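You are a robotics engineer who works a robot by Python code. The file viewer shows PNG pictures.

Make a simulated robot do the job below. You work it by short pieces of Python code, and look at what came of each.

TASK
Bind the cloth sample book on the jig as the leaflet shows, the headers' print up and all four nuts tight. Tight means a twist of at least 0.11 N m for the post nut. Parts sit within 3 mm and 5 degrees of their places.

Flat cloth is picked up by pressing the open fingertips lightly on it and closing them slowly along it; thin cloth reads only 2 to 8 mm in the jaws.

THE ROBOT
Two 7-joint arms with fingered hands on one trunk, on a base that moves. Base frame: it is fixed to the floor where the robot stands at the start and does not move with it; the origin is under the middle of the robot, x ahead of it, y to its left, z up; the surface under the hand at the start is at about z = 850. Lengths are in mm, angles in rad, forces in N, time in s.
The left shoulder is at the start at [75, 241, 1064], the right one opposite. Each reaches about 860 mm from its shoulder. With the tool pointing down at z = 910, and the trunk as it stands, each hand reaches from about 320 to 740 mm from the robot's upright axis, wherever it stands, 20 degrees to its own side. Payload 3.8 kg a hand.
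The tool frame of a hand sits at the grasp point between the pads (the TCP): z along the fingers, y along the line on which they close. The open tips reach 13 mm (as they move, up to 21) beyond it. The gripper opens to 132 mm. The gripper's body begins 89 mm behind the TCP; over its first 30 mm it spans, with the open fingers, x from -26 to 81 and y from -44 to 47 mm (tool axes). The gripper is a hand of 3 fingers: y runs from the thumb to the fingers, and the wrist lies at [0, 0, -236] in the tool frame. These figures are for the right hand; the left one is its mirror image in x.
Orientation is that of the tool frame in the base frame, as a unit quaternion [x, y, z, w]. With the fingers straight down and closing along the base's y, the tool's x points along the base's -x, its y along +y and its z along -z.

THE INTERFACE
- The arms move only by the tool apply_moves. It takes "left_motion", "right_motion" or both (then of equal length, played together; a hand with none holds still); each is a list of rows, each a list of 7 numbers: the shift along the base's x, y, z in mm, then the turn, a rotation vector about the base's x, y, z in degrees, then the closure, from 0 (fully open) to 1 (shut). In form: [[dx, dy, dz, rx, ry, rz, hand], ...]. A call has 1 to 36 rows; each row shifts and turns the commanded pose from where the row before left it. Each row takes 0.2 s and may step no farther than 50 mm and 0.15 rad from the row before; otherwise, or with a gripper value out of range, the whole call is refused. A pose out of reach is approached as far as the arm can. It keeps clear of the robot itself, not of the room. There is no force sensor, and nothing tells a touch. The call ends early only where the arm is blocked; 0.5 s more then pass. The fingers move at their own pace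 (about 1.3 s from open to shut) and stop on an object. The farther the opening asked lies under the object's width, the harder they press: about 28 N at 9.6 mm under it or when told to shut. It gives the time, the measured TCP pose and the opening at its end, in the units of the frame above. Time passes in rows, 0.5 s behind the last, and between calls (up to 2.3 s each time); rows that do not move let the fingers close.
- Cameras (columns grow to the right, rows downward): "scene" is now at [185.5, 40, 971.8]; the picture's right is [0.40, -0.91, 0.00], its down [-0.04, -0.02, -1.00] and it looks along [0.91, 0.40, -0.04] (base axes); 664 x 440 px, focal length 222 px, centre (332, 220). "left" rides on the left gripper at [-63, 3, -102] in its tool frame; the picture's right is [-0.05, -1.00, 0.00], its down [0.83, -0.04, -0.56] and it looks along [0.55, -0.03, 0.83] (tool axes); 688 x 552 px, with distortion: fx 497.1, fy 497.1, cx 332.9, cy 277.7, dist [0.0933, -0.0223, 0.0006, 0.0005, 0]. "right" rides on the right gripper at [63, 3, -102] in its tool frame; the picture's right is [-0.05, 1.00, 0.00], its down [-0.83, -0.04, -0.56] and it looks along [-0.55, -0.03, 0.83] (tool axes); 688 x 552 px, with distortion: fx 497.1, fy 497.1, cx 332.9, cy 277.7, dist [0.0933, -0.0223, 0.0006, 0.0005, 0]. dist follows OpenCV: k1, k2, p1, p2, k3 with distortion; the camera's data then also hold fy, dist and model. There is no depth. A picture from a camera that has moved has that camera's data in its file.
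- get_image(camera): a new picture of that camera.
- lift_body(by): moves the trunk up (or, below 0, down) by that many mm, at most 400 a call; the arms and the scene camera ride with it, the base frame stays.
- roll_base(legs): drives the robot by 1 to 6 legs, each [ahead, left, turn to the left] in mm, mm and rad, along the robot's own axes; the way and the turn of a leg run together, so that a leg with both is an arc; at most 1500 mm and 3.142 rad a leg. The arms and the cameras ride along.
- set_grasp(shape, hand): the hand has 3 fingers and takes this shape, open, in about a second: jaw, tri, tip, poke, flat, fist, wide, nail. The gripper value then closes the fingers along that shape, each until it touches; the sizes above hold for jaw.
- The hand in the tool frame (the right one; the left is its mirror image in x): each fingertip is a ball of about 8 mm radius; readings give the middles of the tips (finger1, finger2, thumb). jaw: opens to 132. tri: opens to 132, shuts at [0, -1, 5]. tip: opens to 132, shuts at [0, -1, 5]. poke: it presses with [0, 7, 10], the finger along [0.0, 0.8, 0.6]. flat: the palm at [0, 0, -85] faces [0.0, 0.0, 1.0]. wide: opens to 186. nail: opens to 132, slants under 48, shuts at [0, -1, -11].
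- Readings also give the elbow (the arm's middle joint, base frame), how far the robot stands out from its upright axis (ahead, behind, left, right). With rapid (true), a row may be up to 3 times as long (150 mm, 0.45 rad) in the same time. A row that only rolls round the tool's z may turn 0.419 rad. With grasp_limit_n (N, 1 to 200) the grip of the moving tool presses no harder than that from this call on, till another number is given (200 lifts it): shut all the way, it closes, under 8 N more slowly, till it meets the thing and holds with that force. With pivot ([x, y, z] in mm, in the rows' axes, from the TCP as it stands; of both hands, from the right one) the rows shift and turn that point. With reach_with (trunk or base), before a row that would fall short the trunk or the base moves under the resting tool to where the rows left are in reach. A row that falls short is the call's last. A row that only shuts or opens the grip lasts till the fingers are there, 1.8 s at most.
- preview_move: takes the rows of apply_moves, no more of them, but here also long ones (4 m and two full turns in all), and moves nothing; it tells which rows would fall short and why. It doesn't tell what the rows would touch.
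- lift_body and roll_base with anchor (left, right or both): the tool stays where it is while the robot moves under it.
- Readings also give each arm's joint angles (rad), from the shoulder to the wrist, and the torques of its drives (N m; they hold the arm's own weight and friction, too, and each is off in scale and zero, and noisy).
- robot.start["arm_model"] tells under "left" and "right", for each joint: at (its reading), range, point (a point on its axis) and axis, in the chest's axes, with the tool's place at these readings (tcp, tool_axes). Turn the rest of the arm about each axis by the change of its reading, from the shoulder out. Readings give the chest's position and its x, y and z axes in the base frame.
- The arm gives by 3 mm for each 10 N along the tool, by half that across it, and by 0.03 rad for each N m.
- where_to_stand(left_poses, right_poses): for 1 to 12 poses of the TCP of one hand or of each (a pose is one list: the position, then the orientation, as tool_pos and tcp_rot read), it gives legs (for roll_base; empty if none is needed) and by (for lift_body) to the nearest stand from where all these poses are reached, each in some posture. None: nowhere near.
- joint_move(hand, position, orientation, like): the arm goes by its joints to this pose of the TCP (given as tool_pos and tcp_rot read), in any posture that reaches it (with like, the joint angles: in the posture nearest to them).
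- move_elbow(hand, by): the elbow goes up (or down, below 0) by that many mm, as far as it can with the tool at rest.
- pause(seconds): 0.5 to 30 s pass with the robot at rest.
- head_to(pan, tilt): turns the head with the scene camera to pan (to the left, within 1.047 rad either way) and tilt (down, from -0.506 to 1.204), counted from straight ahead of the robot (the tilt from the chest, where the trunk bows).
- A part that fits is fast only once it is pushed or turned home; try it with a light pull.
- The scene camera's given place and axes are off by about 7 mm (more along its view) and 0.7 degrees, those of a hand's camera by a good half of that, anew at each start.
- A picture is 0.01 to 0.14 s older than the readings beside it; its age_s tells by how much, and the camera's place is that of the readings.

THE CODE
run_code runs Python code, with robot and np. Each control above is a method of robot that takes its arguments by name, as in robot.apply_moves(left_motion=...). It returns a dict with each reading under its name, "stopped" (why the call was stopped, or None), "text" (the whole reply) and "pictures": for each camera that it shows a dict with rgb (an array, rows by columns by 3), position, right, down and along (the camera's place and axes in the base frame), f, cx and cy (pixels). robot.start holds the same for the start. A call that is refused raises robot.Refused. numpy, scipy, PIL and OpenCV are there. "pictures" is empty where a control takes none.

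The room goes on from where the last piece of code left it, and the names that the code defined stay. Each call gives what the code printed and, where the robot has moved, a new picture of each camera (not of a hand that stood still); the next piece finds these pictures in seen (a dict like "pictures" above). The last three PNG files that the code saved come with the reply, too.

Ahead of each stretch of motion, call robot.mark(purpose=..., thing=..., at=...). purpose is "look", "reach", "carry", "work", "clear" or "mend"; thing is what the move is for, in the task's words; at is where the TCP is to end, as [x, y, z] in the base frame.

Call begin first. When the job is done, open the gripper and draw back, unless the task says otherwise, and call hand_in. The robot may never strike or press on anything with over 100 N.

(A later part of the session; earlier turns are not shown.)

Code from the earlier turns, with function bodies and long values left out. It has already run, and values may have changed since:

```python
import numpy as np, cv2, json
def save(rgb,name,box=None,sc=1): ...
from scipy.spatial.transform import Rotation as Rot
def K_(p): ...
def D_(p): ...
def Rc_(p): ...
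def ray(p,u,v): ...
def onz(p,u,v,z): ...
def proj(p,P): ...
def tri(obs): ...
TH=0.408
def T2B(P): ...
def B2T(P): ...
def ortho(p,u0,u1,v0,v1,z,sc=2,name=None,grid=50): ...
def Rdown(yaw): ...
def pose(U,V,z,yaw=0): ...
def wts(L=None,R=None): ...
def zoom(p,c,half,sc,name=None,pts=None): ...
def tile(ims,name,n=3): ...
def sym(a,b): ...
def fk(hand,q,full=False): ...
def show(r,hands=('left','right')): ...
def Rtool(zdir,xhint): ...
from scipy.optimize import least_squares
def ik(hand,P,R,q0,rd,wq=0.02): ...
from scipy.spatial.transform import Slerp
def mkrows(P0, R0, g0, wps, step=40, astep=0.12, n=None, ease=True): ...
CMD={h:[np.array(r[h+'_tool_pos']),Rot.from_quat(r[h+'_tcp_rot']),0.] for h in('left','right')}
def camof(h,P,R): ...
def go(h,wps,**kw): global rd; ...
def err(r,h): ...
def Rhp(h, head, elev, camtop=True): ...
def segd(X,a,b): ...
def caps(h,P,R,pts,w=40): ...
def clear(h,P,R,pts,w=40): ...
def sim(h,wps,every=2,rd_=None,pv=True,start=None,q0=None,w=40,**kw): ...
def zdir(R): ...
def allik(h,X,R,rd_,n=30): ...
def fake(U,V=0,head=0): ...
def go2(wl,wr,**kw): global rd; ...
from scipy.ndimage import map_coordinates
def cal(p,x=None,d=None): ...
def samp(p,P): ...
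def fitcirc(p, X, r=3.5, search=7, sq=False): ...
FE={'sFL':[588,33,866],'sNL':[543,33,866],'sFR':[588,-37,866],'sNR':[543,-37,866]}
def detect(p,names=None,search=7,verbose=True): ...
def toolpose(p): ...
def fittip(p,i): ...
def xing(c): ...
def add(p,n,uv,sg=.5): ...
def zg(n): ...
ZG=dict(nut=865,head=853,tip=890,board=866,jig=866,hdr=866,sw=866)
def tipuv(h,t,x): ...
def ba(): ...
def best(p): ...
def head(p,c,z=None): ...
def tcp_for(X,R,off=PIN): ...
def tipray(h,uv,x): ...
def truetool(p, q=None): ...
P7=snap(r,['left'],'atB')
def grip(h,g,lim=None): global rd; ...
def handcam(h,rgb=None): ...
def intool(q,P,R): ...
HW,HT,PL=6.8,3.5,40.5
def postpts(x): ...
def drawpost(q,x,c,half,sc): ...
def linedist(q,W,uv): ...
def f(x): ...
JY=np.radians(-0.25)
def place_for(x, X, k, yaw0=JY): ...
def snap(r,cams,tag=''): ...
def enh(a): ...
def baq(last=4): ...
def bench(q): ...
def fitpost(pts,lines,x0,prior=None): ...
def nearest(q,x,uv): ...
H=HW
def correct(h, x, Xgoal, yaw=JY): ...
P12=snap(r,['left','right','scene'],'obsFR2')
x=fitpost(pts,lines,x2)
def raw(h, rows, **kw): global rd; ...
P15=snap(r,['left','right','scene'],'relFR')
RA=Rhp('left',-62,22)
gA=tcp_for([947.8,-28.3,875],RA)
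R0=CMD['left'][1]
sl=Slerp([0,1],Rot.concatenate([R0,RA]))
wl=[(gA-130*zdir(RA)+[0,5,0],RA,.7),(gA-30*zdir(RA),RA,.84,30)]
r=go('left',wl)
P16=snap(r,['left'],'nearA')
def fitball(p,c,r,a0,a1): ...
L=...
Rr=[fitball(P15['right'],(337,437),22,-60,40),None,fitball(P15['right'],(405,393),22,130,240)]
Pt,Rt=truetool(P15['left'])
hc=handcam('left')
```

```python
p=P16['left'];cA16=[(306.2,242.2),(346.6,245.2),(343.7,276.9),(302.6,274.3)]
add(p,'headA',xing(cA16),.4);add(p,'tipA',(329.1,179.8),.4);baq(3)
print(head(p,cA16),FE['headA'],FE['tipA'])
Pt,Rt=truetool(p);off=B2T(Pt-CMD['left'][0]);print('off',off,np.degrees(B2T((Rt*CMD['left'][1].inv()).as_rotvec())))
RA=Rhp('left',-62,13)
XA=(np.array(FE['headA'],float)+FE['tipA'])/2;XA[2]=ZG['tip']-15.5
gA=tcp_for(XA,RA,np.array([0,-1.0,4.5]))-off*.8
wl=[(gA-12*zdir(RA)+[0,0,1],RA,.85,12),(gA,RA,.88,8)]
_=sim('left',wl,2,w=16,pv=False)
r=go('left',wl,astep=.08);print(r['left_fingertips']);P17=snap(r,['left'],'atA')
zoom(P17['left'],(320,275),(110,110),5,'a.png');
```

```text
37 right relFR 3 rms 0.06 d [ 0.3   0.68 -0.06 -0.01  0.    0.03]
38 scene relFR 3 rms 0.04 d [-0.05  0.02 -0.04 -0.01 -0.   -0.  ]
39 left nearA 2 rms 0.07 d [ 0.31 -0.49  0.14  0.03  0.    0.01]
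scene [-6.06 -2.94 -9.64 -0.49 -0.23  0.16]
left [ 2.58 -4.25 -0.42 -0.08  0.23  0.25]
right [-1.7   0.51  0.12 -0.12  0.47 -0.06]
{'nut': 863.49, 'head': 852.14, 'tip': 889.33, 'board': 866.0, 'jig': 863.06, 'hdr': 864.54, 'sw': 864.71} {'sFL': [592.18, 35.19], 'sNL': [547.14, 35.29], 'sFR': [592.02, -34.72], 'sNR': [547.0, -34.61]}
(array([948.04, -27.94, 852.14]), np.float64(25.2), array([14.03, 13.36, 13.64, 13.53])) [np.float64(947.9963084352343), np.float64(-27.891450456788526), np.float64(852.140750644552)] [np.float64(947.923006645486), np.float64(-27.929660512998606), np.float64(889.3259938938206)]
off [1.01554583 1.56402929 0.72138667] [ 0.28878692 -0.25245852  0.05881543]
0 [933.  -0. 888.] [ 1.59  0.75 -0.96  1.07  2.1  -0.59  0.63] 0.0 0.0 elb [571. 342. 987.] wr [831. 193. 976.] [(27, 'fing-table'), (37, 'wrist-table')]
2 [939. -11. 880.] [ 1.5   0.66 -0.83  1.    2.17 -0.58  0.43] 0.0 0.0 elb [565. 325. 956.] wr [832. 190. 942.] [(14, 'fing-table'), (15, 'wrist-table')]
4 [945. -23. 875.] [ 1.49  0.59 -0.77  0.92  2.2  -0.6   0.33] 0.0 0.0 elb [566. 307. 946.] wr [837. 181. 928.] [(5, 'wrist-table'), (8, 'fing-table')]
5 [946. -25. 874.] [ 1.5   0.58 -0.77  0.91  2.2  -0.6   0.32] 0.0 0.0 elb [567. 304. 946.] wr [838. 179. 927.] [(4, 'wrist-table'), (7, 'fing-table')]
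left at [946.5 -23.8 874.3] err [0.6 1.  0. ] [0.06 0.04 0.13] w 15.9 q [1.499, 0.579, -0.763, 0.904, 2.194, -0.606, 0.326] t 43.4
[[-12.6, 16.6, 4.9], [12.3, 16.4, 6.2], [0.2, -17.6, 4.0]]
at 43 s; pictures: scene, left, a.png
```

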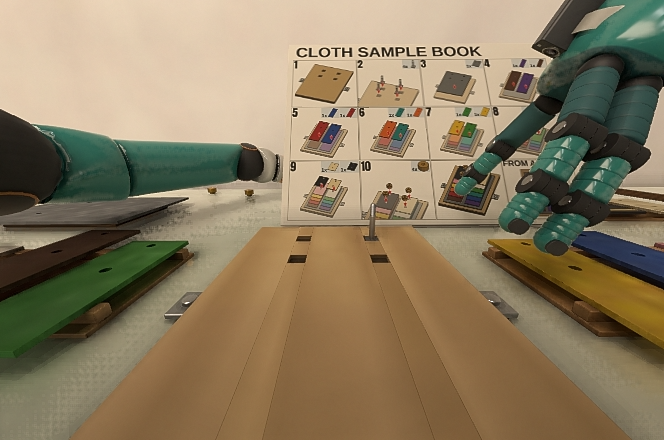

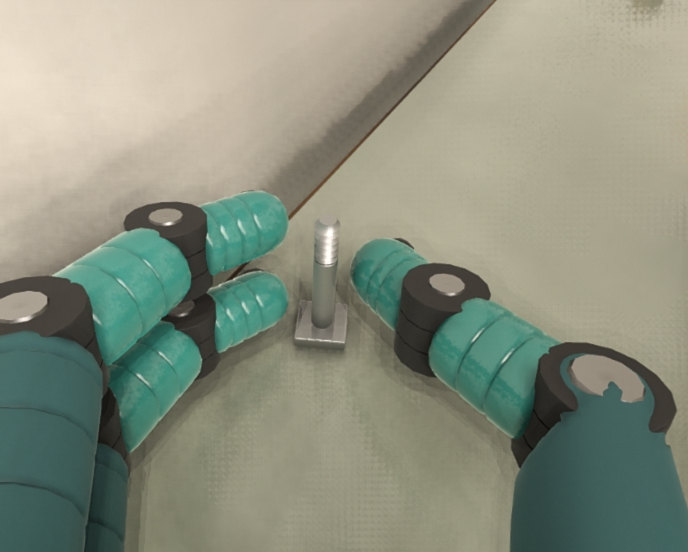

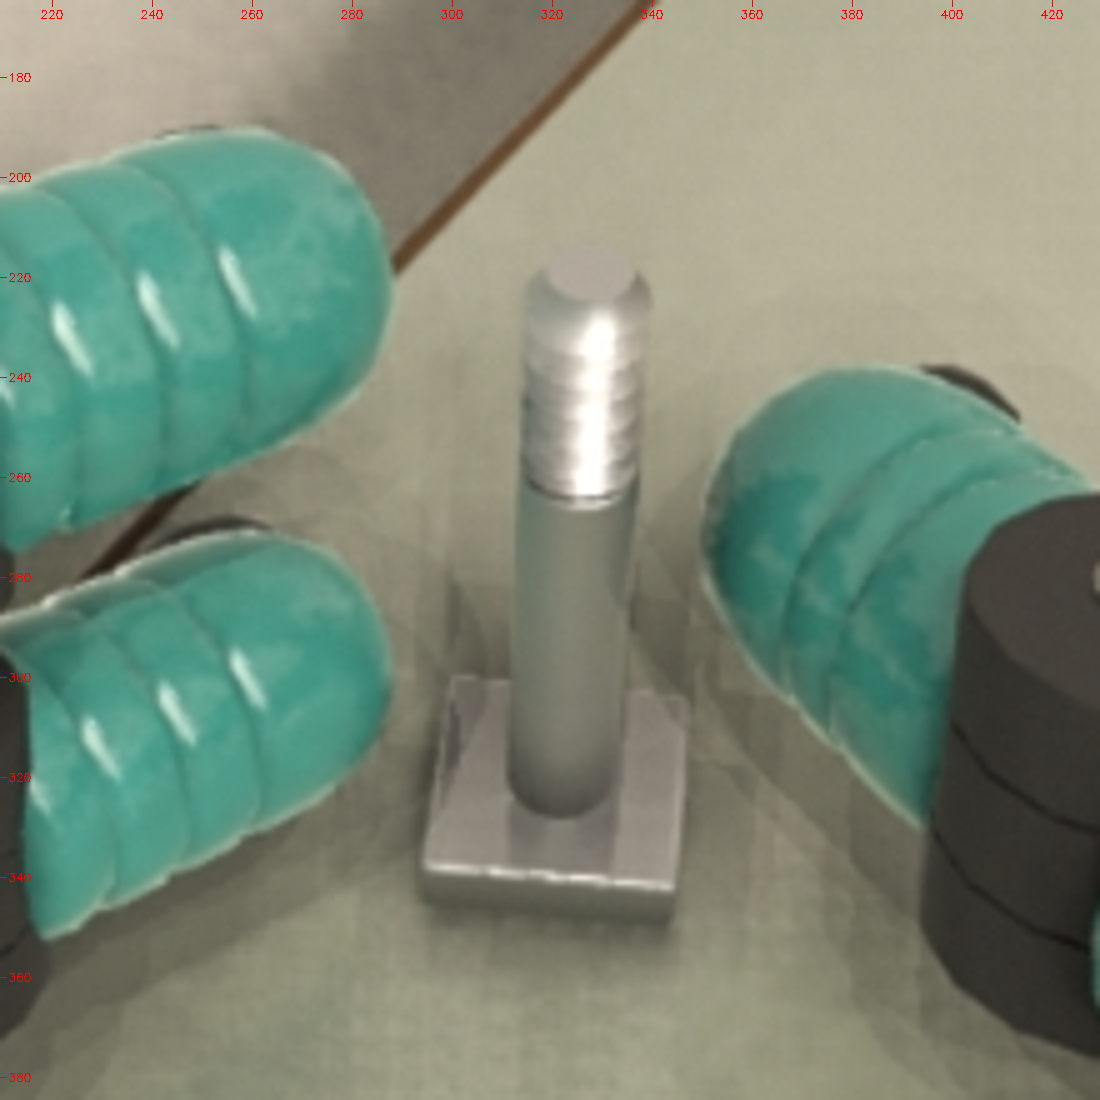

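```python
p=P17['left'];cA17=[(300,299.7),(347.3,303.7),(344.8,342),(294.6,337.7)]
add(p,'headA',xing(cA17),.4);add(p,'tipA',(327.6,219.1),.4);baq(2)
Pt,Rt=truetool(p)
a,b=[Rt.inv().apply(T2B(np.array(FE[n],float))-Pt) for n in('headA','tipA')];print(a.round(2),b.round(2))
for uv,xx in[((257.5,221),-11.5),((260,299),11.5),((381,269.5),0)]:
    t=tipray('left',uv,xx);u=(b-a)/np.linalg.norm(b-a);d=t-b;al=d@u;print(t.round(1),'below top',round(-al,1),'offset',(d-al*u).round(1))
```

```text
39 left nearA 2 rms 0.1 d [ 0.49 -0.66  0.3   0.04  0.01  0.01]
40 left atA 2 rms 0.05 d [-0.42  0.31 -0.35 -0.02 -0.02  0.  ]
scene [-6.09 -2.98 -9.72 -0.48 -0.22  0.17]
left [ 2.52 -4.23 -0.54 -0.07  0.26  0.26]
right [-1.64  0.55  0.02 -0.11  0.46 -0.05]
{'nut': 863.52, 'head': 852.18, 'tip': 889.39, 'board': 866.0, 'jig': 863.14, 'hdr': 864.61, 'sw': 864.8} {'sFL': [592.14, 35.19], 'sNL': [547.09, 35.29], 'sFR': [591.97, -34.73], 'sNR': [546.94, -34.61]}
[20.86 -1.37  9.75] [-15.34  -1.41   1.16]
[-11.5  15.1   6.1] below top 4.9 offset [-0.9 16.5  3.8]
[11.5 15.2  6.1] below top 27.3 offset [ 0.3 16.6 -1.4]
[  0.  -15.5   4.8] below top 15.8 offset [  0.  -14.1   0. ]
at 43 s; pictures: none, as the robot has not moved
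```

```python
d=B2T(RA.apply([0,-1.2,-0.7]))
r=raw('left',[list(d)+[0,0,0,.88],[0,0,0,0,0,0,.88]])
r=grip('left',1.0,6);P18=snap(r,['left'],'gripA')
zoom(P18['left'],(320,275),(110,110),5,'a.png');
```

```text
left at [944.2 -24.7 875.3] err [-0.4  0.1  0.9] [ 0.23  0.01 -0.06] w 15.5 q [1.494, 0.588, -0.768, 0.922, 2.189, -0.595, 0.337] t 43.9
left at [944.3 -24.6 875.3] err [-0.3  0.2  0.9] [ 0.12 -0.01  0.04] w 2.0 q [1.494, 0.588, -0.768, 0.922, 2.189, -0.595, 0.337] t 45.0
[[-12.0, 8.6, 5.5], [11.8, 10.2, 5.2], [0.3, -9.4, 3.9]]
at 45 s; pictures: scene, left, a.png
```

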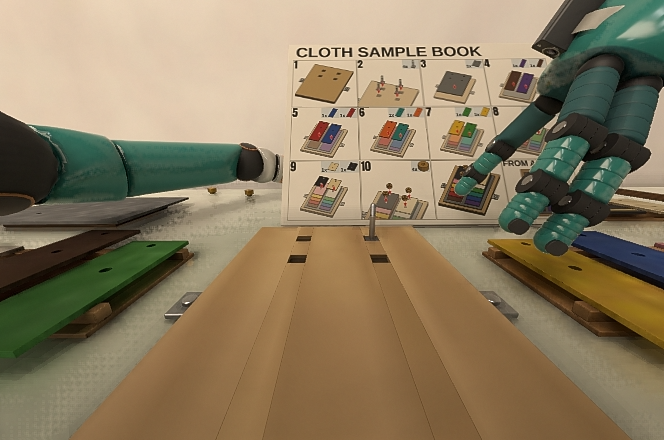

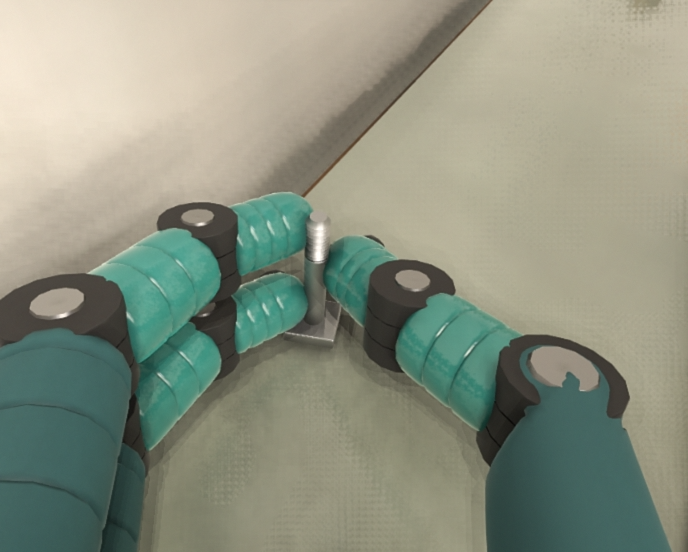

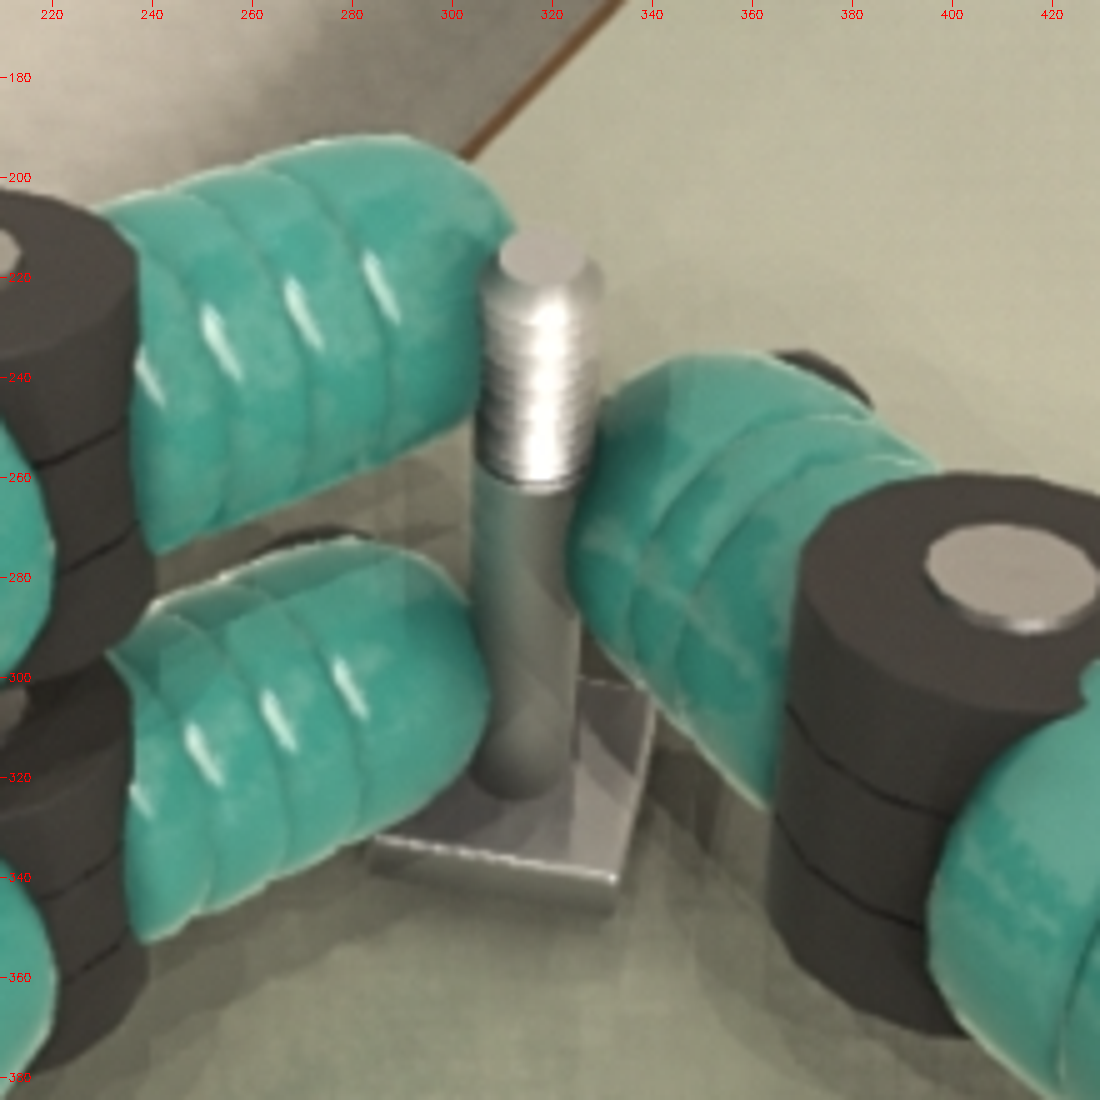

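```python
robot.mark(purpose="carry",thing="post",at=list(T2B([592,39,885])))
r=raw('left',[[0,0,3,0,0,0,1],[0,0,5,0,0,0,1]]);print(r['left_fingertips']);P19=snap(r,['left'],'liftA')
tile([zoom(P18['left'],(315,280),(50,75),7),zoom(P19['left'],(315,280),(50,75),7)],'a.png');
```

```text
left at [945.7 -23.7 881.3] err [ 1.1  1.1 -1.1] [0.18 0.03 0.23] w 0.5 q [1.501, 0.6, -0.775, 0.939, 2.182, -0.592, 0.361] t 46.0
[[-12.4, 4.8, 4.0], [12.2, 9.1, 4.7], [0.1, -6.6, 2.9]]
at 46 s; pictures: scene, left, a.png
```

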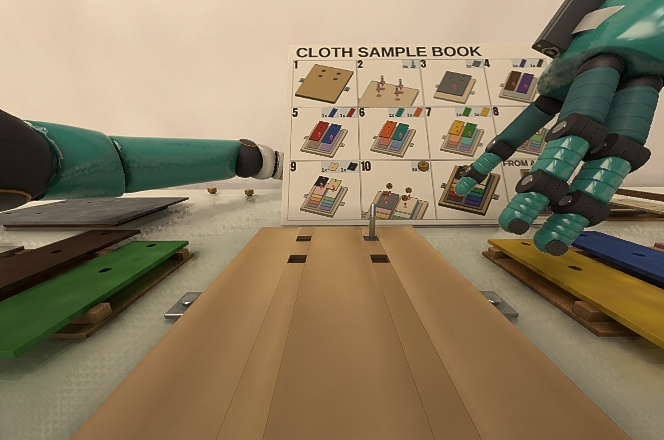

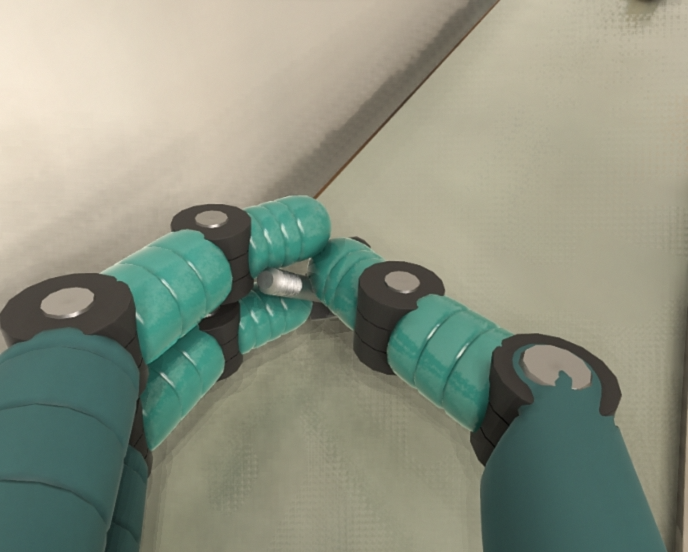

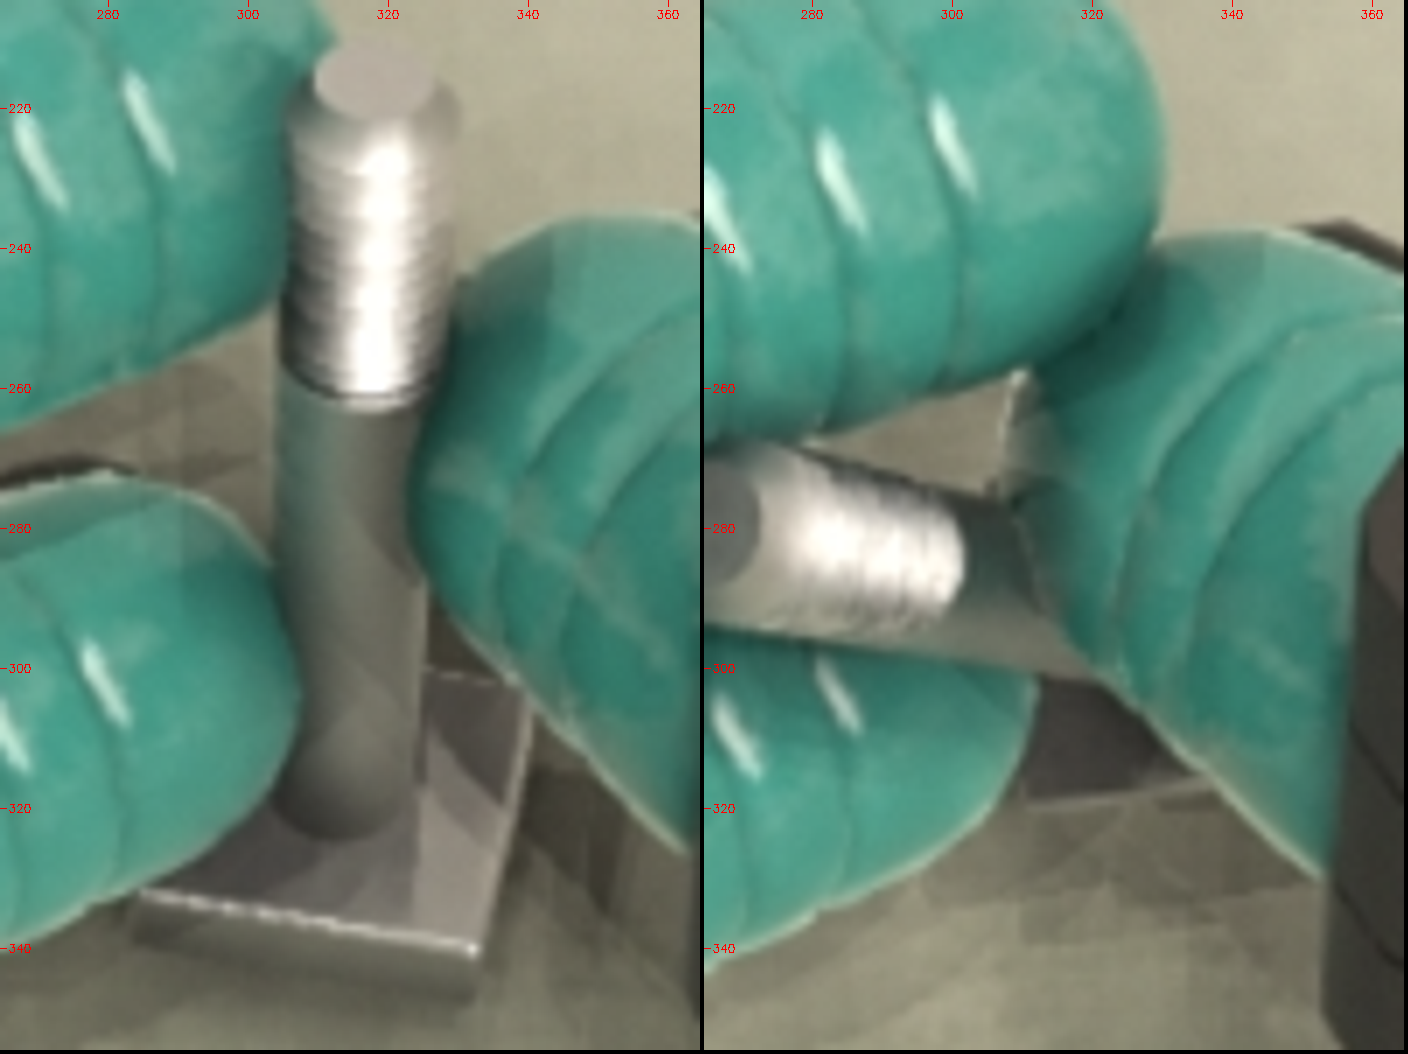

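```python
# in-hand pose of the first post, as a start for this one
qq=bench(best(P12['left']));Pt,Rt=truetool(P12['left'])
Rp=Rt.inv()*Rot.from_rotvec([0,0,TH])*Rot.from_rotvec(x[3:6]);xB2=np.r_[Rt.inv().apply(T2B(x[:3])-Pt),Rp.as_rotvec()];print(xB2[:3].round(1),Rp.as_matrix().T.round(2))
g0=B2T(CMD['left'][0])
wl=[(g0+[-4,8,16],RA,1.,14),(g0+[-50,95,38],Rhp('left',-62,20),1.,35),((830,150,925),Rhp('left',-60,24),1.,35)]
_=sim('left',wl,3,w=6,pv=False)
r=go('left',wl);print(r['left_fingertips']);P20=snap(r,['left','scene'],'outA')
tile([enh(zoom(P19['left'],(305,285),56,6)),enh(zoom(P20['left'],(305,285),56,6)),zoom(P20['scene'],proj(cal(P20['scene']),CMD['left'][0])[0],24,14)],'a.png',2)
```

```text
[13.9 -6.6 22.3] [[ 0.62  0.78  0.07]
 [ 0.65 -0.47 -0.6 ]
 [-0.43  0.42 -0.8 ]]
0 [945. -25. 882.] [ 1.5   0.6  -0.77  0.94  2.18 -0.59  0.36] 0.0 0.0 elb [567. 308. 949.] wr [836. 179. 936.] [(13, 'wrist-table'), (16, 'fing-table')]
3 [931.   2. 907.] [ 1.51  0.74 -0.84  1.11  2.15 -0.57  0.53] 0.0 0.0 elb [562. 348. 969.] wr [824. 204. 969.] [(42, 'fing-table'), (42, 'wrist-table')]
6 [881.  90. 922.] [ 1.44  1.07 -0.87  1.43  2.14 -0.58  0.71] 0.0 0.0 elb [ 520.  439. 1003.] wr [ 776.  284. 1007.] [(60, 'fing-table'), (69, 'wrist-table')]
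9 [830. 150. 925.] [ 1.33  1.31 -0.84  1.67  2.17 -0.56  0.76] 0.0 0.0 elb [ 468.  495. 1029.] wr [ 722.  337. 1021.] [(65, 'fing-table'), (76, 'fing-table')]
left at [830.4 151.9 924.3] err [ 0.4  1.9 -0.7] [-0.13 -0.02  0.16] w 0.8 q [1.335, 1.312, -0.857, 1.662, 2.201, -0.545, 0.735] t 48.1
[[-12.4, 4.8, 4.0], [12.2, 9.1, 4.7], [0.1, -6.6, 2.9]]
at 48 s; pictures: scene, left, a.png
```

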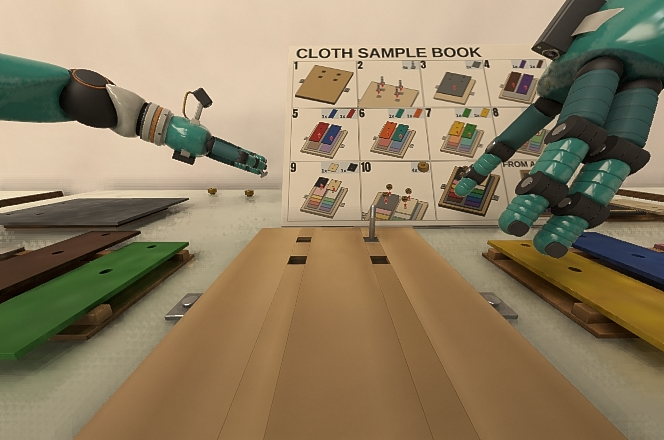

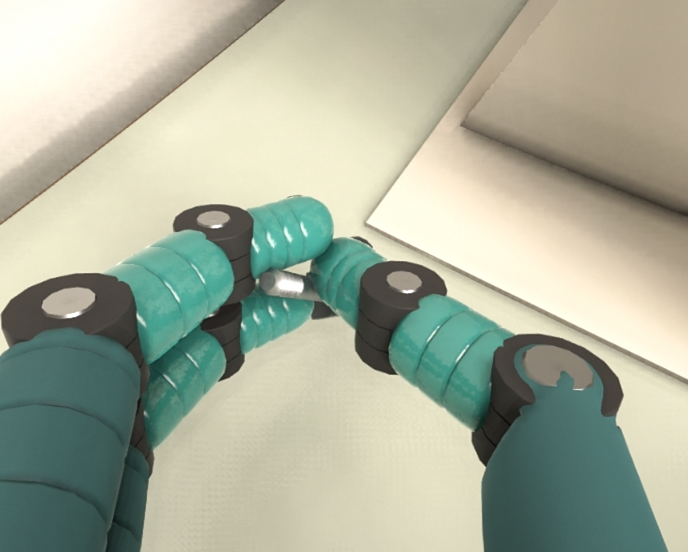

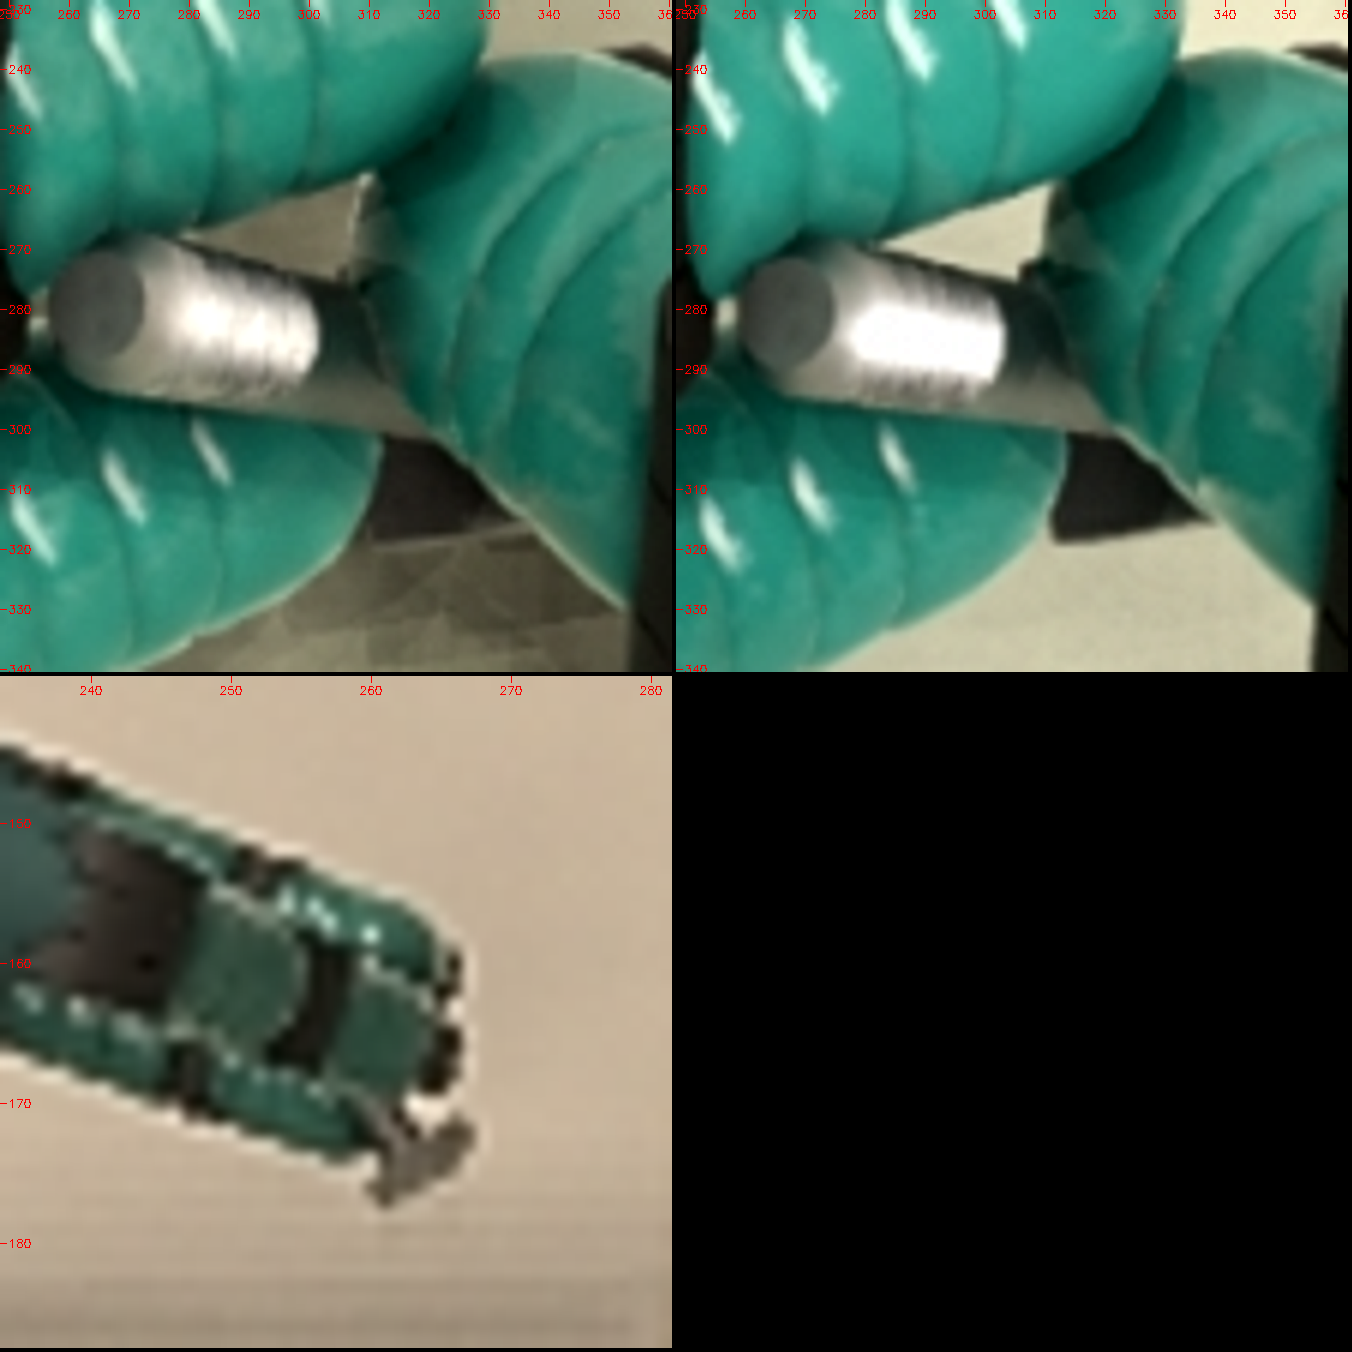

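```python
detect(P20['scene'],['sFL','sNL','sNR'],3);baq(1)
hc=handcam('left',P20['left']['rgb']);sc_=intool(best(P20['scene']),*truetool(P20['left'],cal(P20['left'])))
pts=[(hc,[0,0,PL],(266.5,280.6),.5),(hc,[H,H,HT],(311.3,319.3),.7),(hc,[-H,H,HT],(305.7,272.5),1.5),(sc_,[0,0,HT/2],(263.6,174.2),.7)]
lines=[(hc,uv) for uv in[(283,270.3),(305,275.8),(270,294.6),(321,301)]]
xA=fitpost(pts,lines,xB2);print(xA[:3].round(1),Rot.from_rotvec(xA[3:]).as_matrix().T.round(2))
tile([drawpost(sc_,xA,(258,168),24,14),drawpost(hc,xA,(315,285),56,6)],'a.png')
for k in range(4):
    P_,R_=place_for(xA,[592.1,35.2,872],k);z=zdir(R_);print(k,P_.round(1),'head',np.degrees(np.arctan2(z[1],z[0])).round(),'el',np.degrees(np.arcsin(-z[2])).round())
```

```text
44 scene outA sFL(592.4,35.2 r7.10 e0.27) sNL(547.2,35.3 r7.35 e0.09) sNR(546.7,-34.4 r7.16 e0.08)
44 scene outA 3 rms 0.06 d [ 0.02 -0.06 -0.17 -0.01 -0.   -0.02]
scene [-6.1  -3.06 -9.77 -0.5  -0.22  0.15]
left [ 2.52 -4.23 -0.54 -0.07  0.26  0.26]
right [-1.64  0.55  0.02 -0.11  0.46 -0.05]
{'nut': 863.52, 'head': 852.18, 'tip': 889.39, 'board': 866.0, 'jig': 863.13, 'hdr': 864.61, 'sw': 864.79} {'sFL': [592.14, 35.19], 'sNL': [547.09, 35.29], 'sFR': [591.97, -34.73], 'sNR': [546.94, -34.61]}
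res [-0.2 -2.2  0.2 -4.  12.6 -1.8 -1.9 -1.2  0.8  8.3  0.7  2.3]
[15.6  6.1 18.1] [[ 0.79  0.23 -0.56]
 [ 0.12 -0.97 -0.23]
 [-0.6   0.12 -0.79]]
0 [588.4  43.5 894.9] head -158.0 el 53.0
1 [583.8  31.5 894.9] head -68.0 el 53.0
2 [595.8  26.9 894.9] head 22.0 el 53.0
3 [600.4  38.9 894.9] head 112.0 el 53.0
at 48 s; pictures: a.png
```

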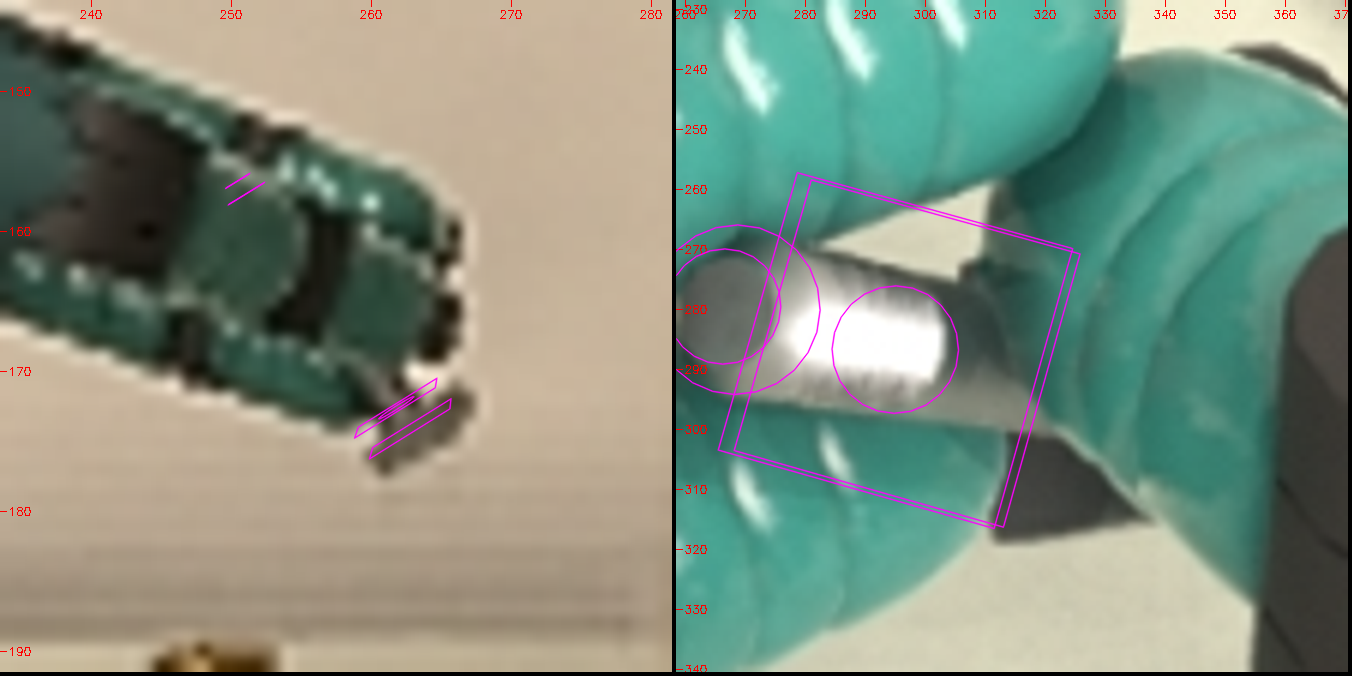

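```python
pts=[(hc,[0,0,PL],(266.5,280.6),.5),(hc,[H,H,HT],(311.3,319.3),.7),(hc,[H,-H,HT],(305.7,272.5),1.5),(sc_,[0,0,HT/2],(263.6,174.2),.7)]
print(proj(hc,postpts(xB2)([[H,H,HT],[H,-H,HT],[-H,H,HT],[-H,-H,HT]])).round())
xA=fitpost(pts,lines,xB2);print(xA[:3].round(1),Rot.from_rotvec(xA[3:]).as_matrix().T.round(2))
tile([drawpost(sc_,xA,(258,168),24,14),drawpost(hc,xA,(315,285),56,6)],'a.png')
for k in range(4):
    P_,R_=place_for(xA,[592.1,35.2,872],k);z=zdir(R_);print(k,P_.round(1),'head',np.degrees(np.arctan2(z[1],z[0])).round(),'el',np.degrees(np.arcsin(-z[2])).round())
```

```text
[[328. 308.]
 [308. 266.]
 [367. 287.]
 [345. 245.]]
res [-0.  -0.1  0.  -0.3 -0.1  0.2 -0.3  0.5  0.1 -0.7 -0.3 -0.4]
[17.1 -4.8 18.1] [[ 0.39  0.9   0.19]
 [ 0.72 -0.17 -0.67]
 [-0.57  0.4  -0.72]]
0 [586.3  34.2 896.7] head -74.0 el 46.0
1 [593.1  29.4 896.7] head 16.0 el 46.0
2 [597.9  36.2 896.7] head 106.0 el 46.0
3 [591.1  41.  896.7] head -164.0 el 46.0
at 48 s; pictures: a.png
```

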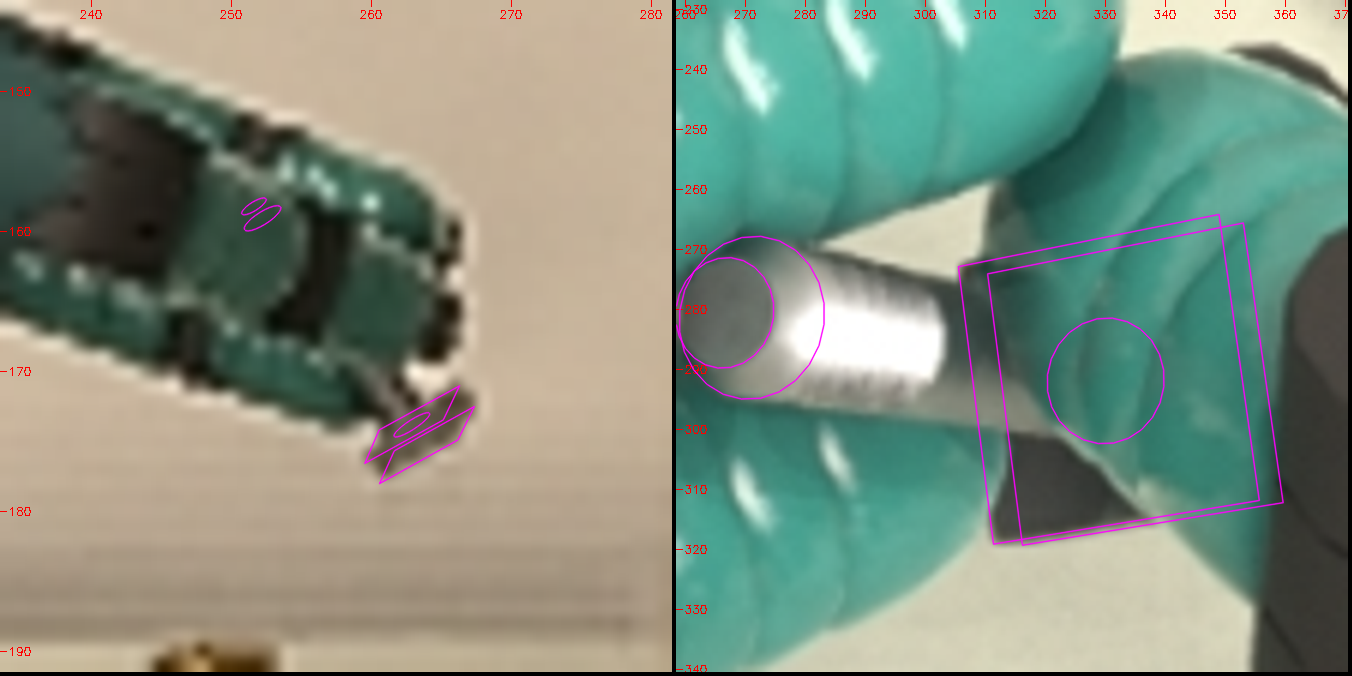

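```python
sk=np.array(FE['sFL'],float)
P_,R_=place_for(xA,sk+[0,0,6],0);R0=CMD['left'][1]
sl=Slerp([0,1],Rot.concatenate([R0,R_]))
wl=[((730,170,930),sl(.3),1.),((625,125,920),sl(.8),1.),(P_+[0,10,8],R_,1.),(P_,R_,1.,15)]
_=sim('left',wl,3,w=6,step=35,astep=.1,pv=False)
r=go('left',wl,step=35,astep=.1);print(r['left_fingertips']);P21=snap(r,['left','right','scene'],'overFL')
for c in('left','right','scene'): detect(P21[c],['sFL','sNL','sNR'],3.5)
baq(3)
def viewpost(PP,x,cams=('scene','left','right'),name='a.png'):
    ims=[]
    for c in cams:
        q=bench(best(PP[c]));hf=dict(scene=16,left=48,right=24)[c];sc=dict(scene=18,left=6,right=12)[c]
        cc=proj(q,postpts(x)([0,0,3 if c!='left' else 14]))[0]
        ims+=[enh(zoom(q,cc,hf,sc)),drawpost(q,x,cc,hf,sc)]
    tile(ims[0::2]+ims[1::2],name,len(cams))
x=np.r_[sk+[0,0,6],0,0,JY];viewpost(P21,x)
```

```text
0 [830. 150. 925.] [ 1.34  1.31 -0.86  1.67  2.19 -0.54  0.74] 0.0 0.0 elb [ 469.  495. 1034.] wr [ 722.  337. 1021.] [(65, 'fing-table'), (76, 'fing-table')]
3 [745. 169. 930.] [ 1.2   1.53 -0.78  1.93  2.25 -0.56  0.6 ] 0.0 0.0 elb [ 414.  531. 1070.] wr [ 656.  357. 1043.] [(77, 'fing-table'), (80, 'fing-table')]
6 [665. 153. 926.] [ 1.19  1.67 -0.77  2.18  2.13 -0.58  0.57] 0.0 0.0 elb [ 387.  541. 1103.] wr [ 599.  333. 1065.] [(64, 'tip-leaf'), (71, 'tip-leaf')]
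9 [605.  95. 914.] [ 1.35  1.56 -0.84  2.4   1.68 -0.7   0.93] 0.0 0.0 elb [ 420.  527. 1090.] wr [ 554.  261. 1075.] [(54, 'tip-leaf'), (65, 'tip-leaf')]
12 [586.  34. 894.] [ 1.45  1.3  -0.93  2.44  1.35 -0.87  1.2 ] 0.0 0.0 elb [ 483.  486. 1049.] wr [ 541.  193. 1063.] [(45, 'fing-table'), (54, 'tip-leaf')]
left at [586.7  35.6 894. ] err [0.3 1.5 0.2] [ 0.06  0.18 -0.08] w 0.9 q [1.466, 1.311, -0.941, 2.436, 1.368, -0.855, 1.19] t 50.9
[[-12.4, 4.8, 4.0], [12.1, 7.8, 4.2], [0.4, -7.5, 3.1]]
45 left overFL sNL(547.3,35.6 r7.34 e0.03)
46 right overFL sFL(592.0,33.5 r7.32 e0.11) sNL(547.1,33.5 r7.22 e0.09) sNR(547.0,-36.1 r7.27 e0.07)
47 scene overFL sFL(592.0,35.2 r7.14 e0.24) sNL(547.1,35.4 r7.29 e0.12) sNR(546.8,-34.6 r7.31 e0.07)
45 left overFL 1 rms 0.0 d [ 0.07 -0.27 -0.03  0.01  0.   -0.  ]
46 right overFL 3 rms 0.04 d [ 0.13  0.49  0.13 -0.    0.    0.02]
47 scene overFL 3 rms 0.02 d [ 0.03 -0.01  0.05  0.   -0.   -0.01]
scene [-6.06 -2.93 -9.76 -0.5  -0.23  0.15]
left [ 2.52 -4.25 -0.5  -0.07  0.26  0.26]
right [-1.64  0.61  0.03 -0.1   0.46 -0.05]
{'nut': 863.47, 'head': 852.15, 'tip': 889.36, 'board': 866.0, 'jig': 862.96, 'hdr': 864.59, 'sw': 864.81} {'sFL': [592.22, 35.24], 'sNL': [547.15, 35.33], 'sFR': [592.05, -34.72], 'sNR': [547.0, -34.61]}
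at 51 s; pictures: scene, left, a.png
```

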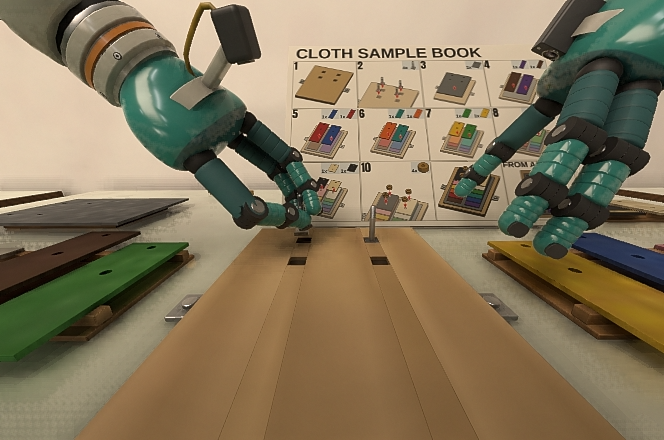

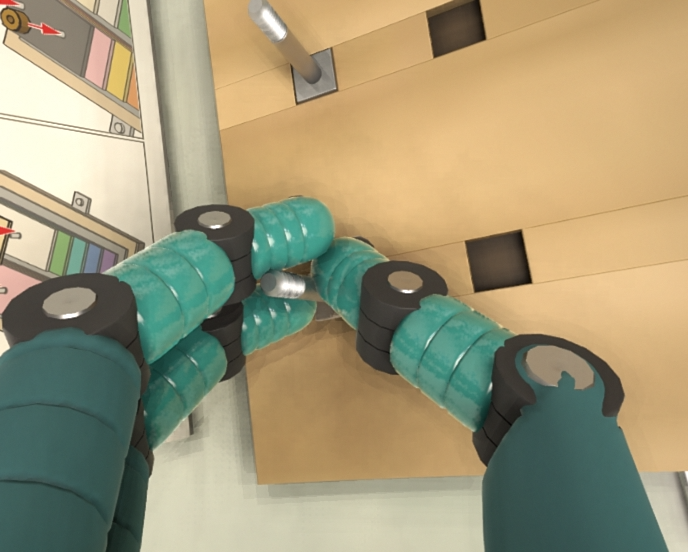

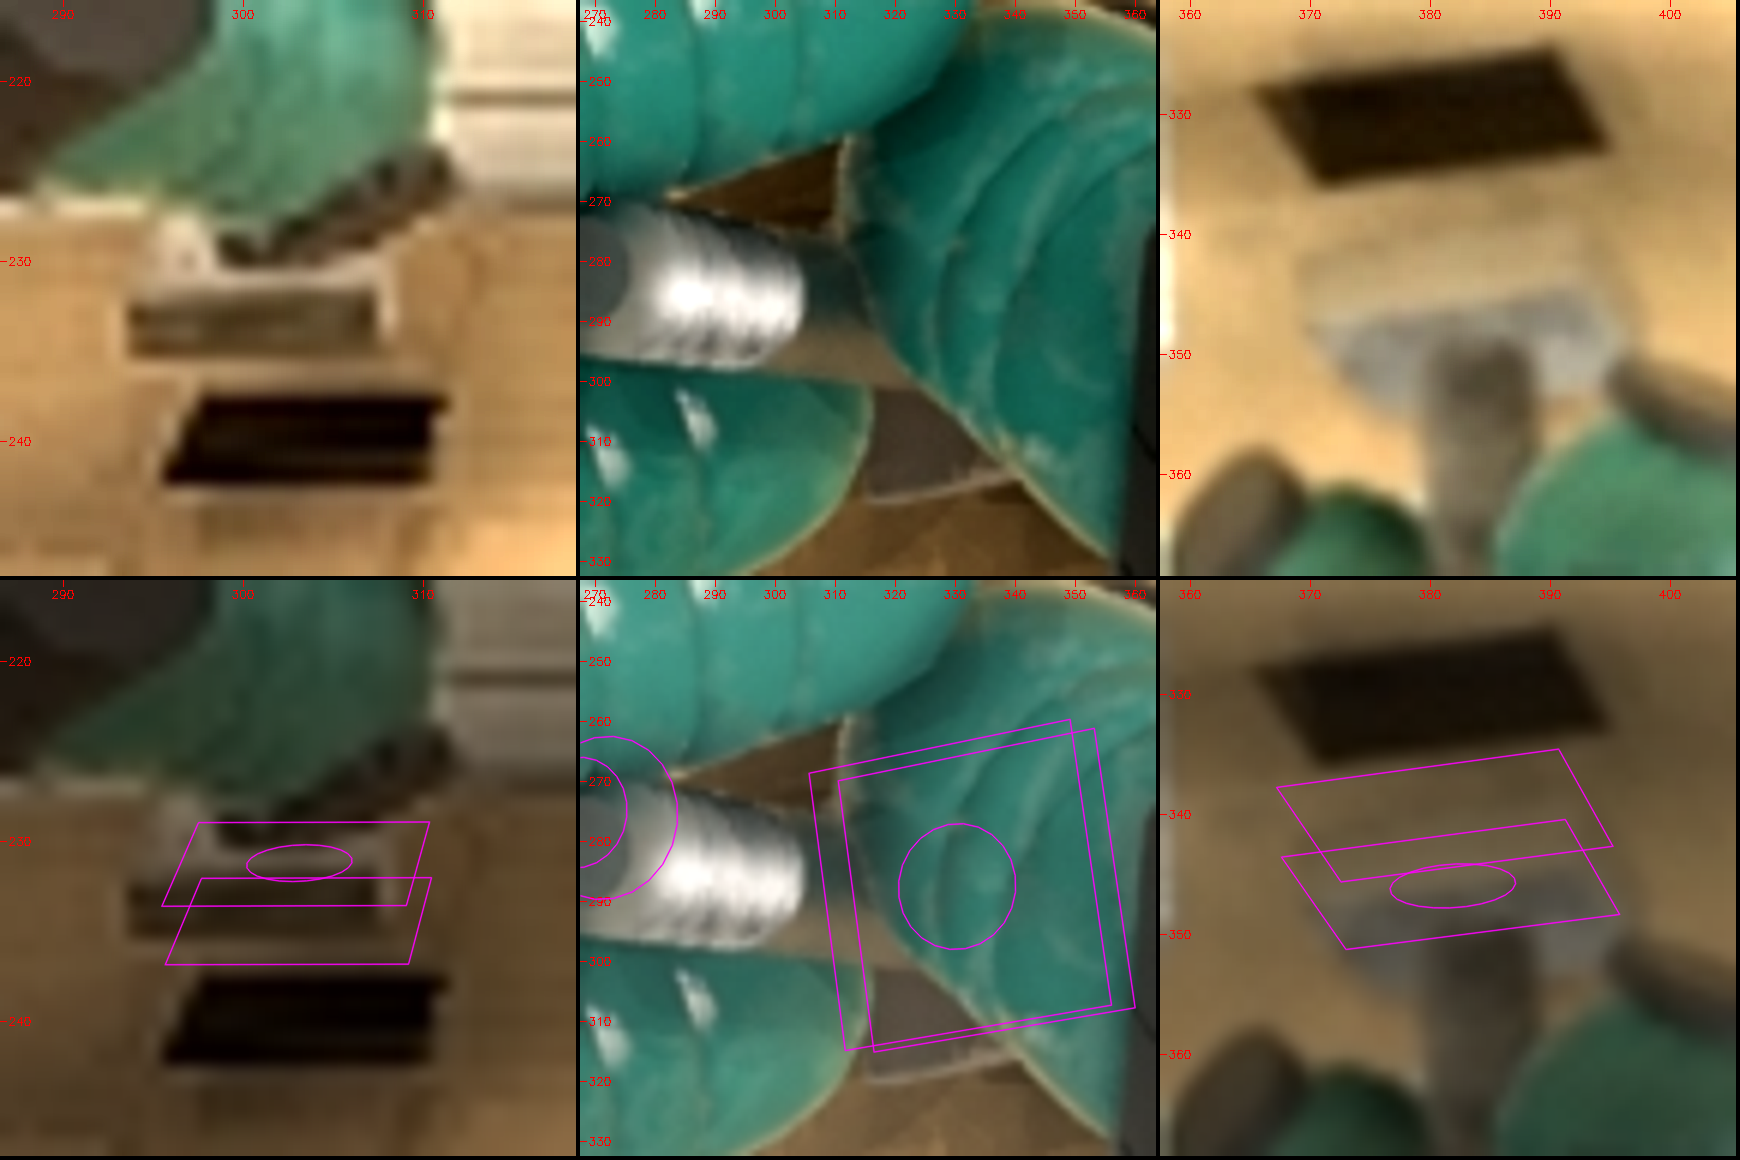

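```python
add(P21['left'],'sFR',xing([(290.7,65.3),(332,47),(338,90),(296,105.3)]),.8);baq(3)
qr,qs,ql=[bench(best(P21[c])) for c in('right','scene','left')]
pts=[(qr,[H,-H,HT],(369.8,347.4),.5),(qr,[-H,-H,HT],(392.3,344.4),.5),(qr,[-H,H,HT],(397.3,352.3),.6),(qr,[H,H,HT],(375.3,355.6),.6),(qr,[H,-H,0],(369,341.6),.7),(qr,[-H,-H,0],(391.8,338.3),.7),
(qs,[-H,H,HT],(293.6,232.2),.3),(qs,[-H,-H,HT],(307.7,231.5),.3),(qs,[-H,H,0],(293.6,235.3),.3),(qs,[-H,-H,0],(307.7,234.9),.3),(ql,[0,0,PL],(268.3,281),1),(ql,[H,H,HT],(315.5,320.5),1.)]
lines=[(qr,uv) for uv in[(378.9,352),(379.6,362),(389,352)]]+[(ql,uv) for uv in[(284,271),(306,276.5),(272,295.3),(323,301.5)]]
x=fitpost(pts,lines,x);sk=np.array(FE['sFL'],float);print((x[:3]-sk).round(2),np.degrees(x[3:]).round(1))
Pn,Rn=correct('left',x,sk+[0,0,1.2])
r=go('left',[(Pn+[0,0,2],Rn,1.),(Pn,Rn,1.)],n=3);P22=snap(r,['left','right','scene'],'overFL2')
for c in('left','right','scene'): detect(P22[c],['sNL','sNR'],3.5)
baq(3);x=np.r_[np.array(FE['sFL'],float)+[0,0,1.2],0,0,JY];viewpost(P22,x)
```

```text
45 left overFL 2 rms 0.21 d [-0.26 -0.19 -1.08  0.02 -0.02 -0.01]
46 right overFL 3 rms 0.04 d [ 0.14  0.42  0.1  -0.   -0.    0.02]
47 scene overFL 3 rms 0.02 d [ 0.03 -0.01  0.05  0.   -0.   -0.01]
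scene [-5.82 -2.6  -9.7  -0.5  -0.28  0.16]
left [ 2.58 -4.16 -0.58 -0.03  0.23  0.24]
right [-1.65  0.29  0.16 -0.12  0.46 -0.05]
{'nut': 863.36, 'head': 852.13, 'tip': 889.34, 'board': 866.0, 'jig': 862.59, 'hdr': 864.48, 'sw': 864.64} {'sFL': [592.25, 35.24], 'sNL': [547.17, 35.29], 'sFR': [592.05, -34.74], 'sNR': [547.0, -34.67]}
res [-1.2  0.7  0.6  0.2  1.3 -0.2  0.3 -0.7 -0.2  0.5  0.4  0.5  0.5 -0.5
 -0.7  1.2  1.1  0.2 -0.3  0.8 -0.3  0.3 -0.8  0.3 -0.5 -0.4 -0.7 -0.3
 -1.4 -0.7 -0.8]
[-0.73  1.7   8.1 ] [0.2 0.4 2.2]
left at [587.   33.6 887.7] err [0.2 0.9 0.8] [-0.2  -0.01  0.11] w 0.9 q [1.447, 1.306, -0.953, 2.417, 1.384, -0.827, 1.114] t 51.7
48 left overFL2 sNL(548.0,35.5 r7.45 e0.04)
49 right overFL2 sNL(547.2,33.9 r7.21 e0.09) sNR(547.1,-35.8 r7.28 e0.08)
50 scene overFL2 sNL(547.2,35.3 r7.28 e0.13) sNR(546.9,-34.6 r7.30 e0.07)
48 left overFL2 1 rms 0.01 d [ 0.58 -0.32 -0.2   0.01  0.02 -0.  ]
49 right overFL2 2 rms 0.03 d [ 0.15  0.35  0.03 -0.01 -0.    0.01]
50 scene overFL2 2 rms 0.01 d [ 0.02 -0.01  0.01  0.    0.   -0.  ]
scene [-5.84 -2.59 -9.66 -0.5  -0.28  0.16]
left [ 2.6  -4.17 -0.61 -0.04  0.23  0.25]
right [-1.66  0.36  0.14 -0.12  0.45 -0.05]
{'nut': 863.44, 'head': 852.18, 'tip': 889.39, 'board': 866.0, 'jig': 862.53, 'hdr': 864.54, 'sw': 864.71} {'sFL': [592.36, 35.26], 'sNL': [547.26, 35.32], 'sFR': [592.15, -34.73], 'sNR': [547.1, -34.67]}
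at 52 s; pictures: scene, left, a.png
```

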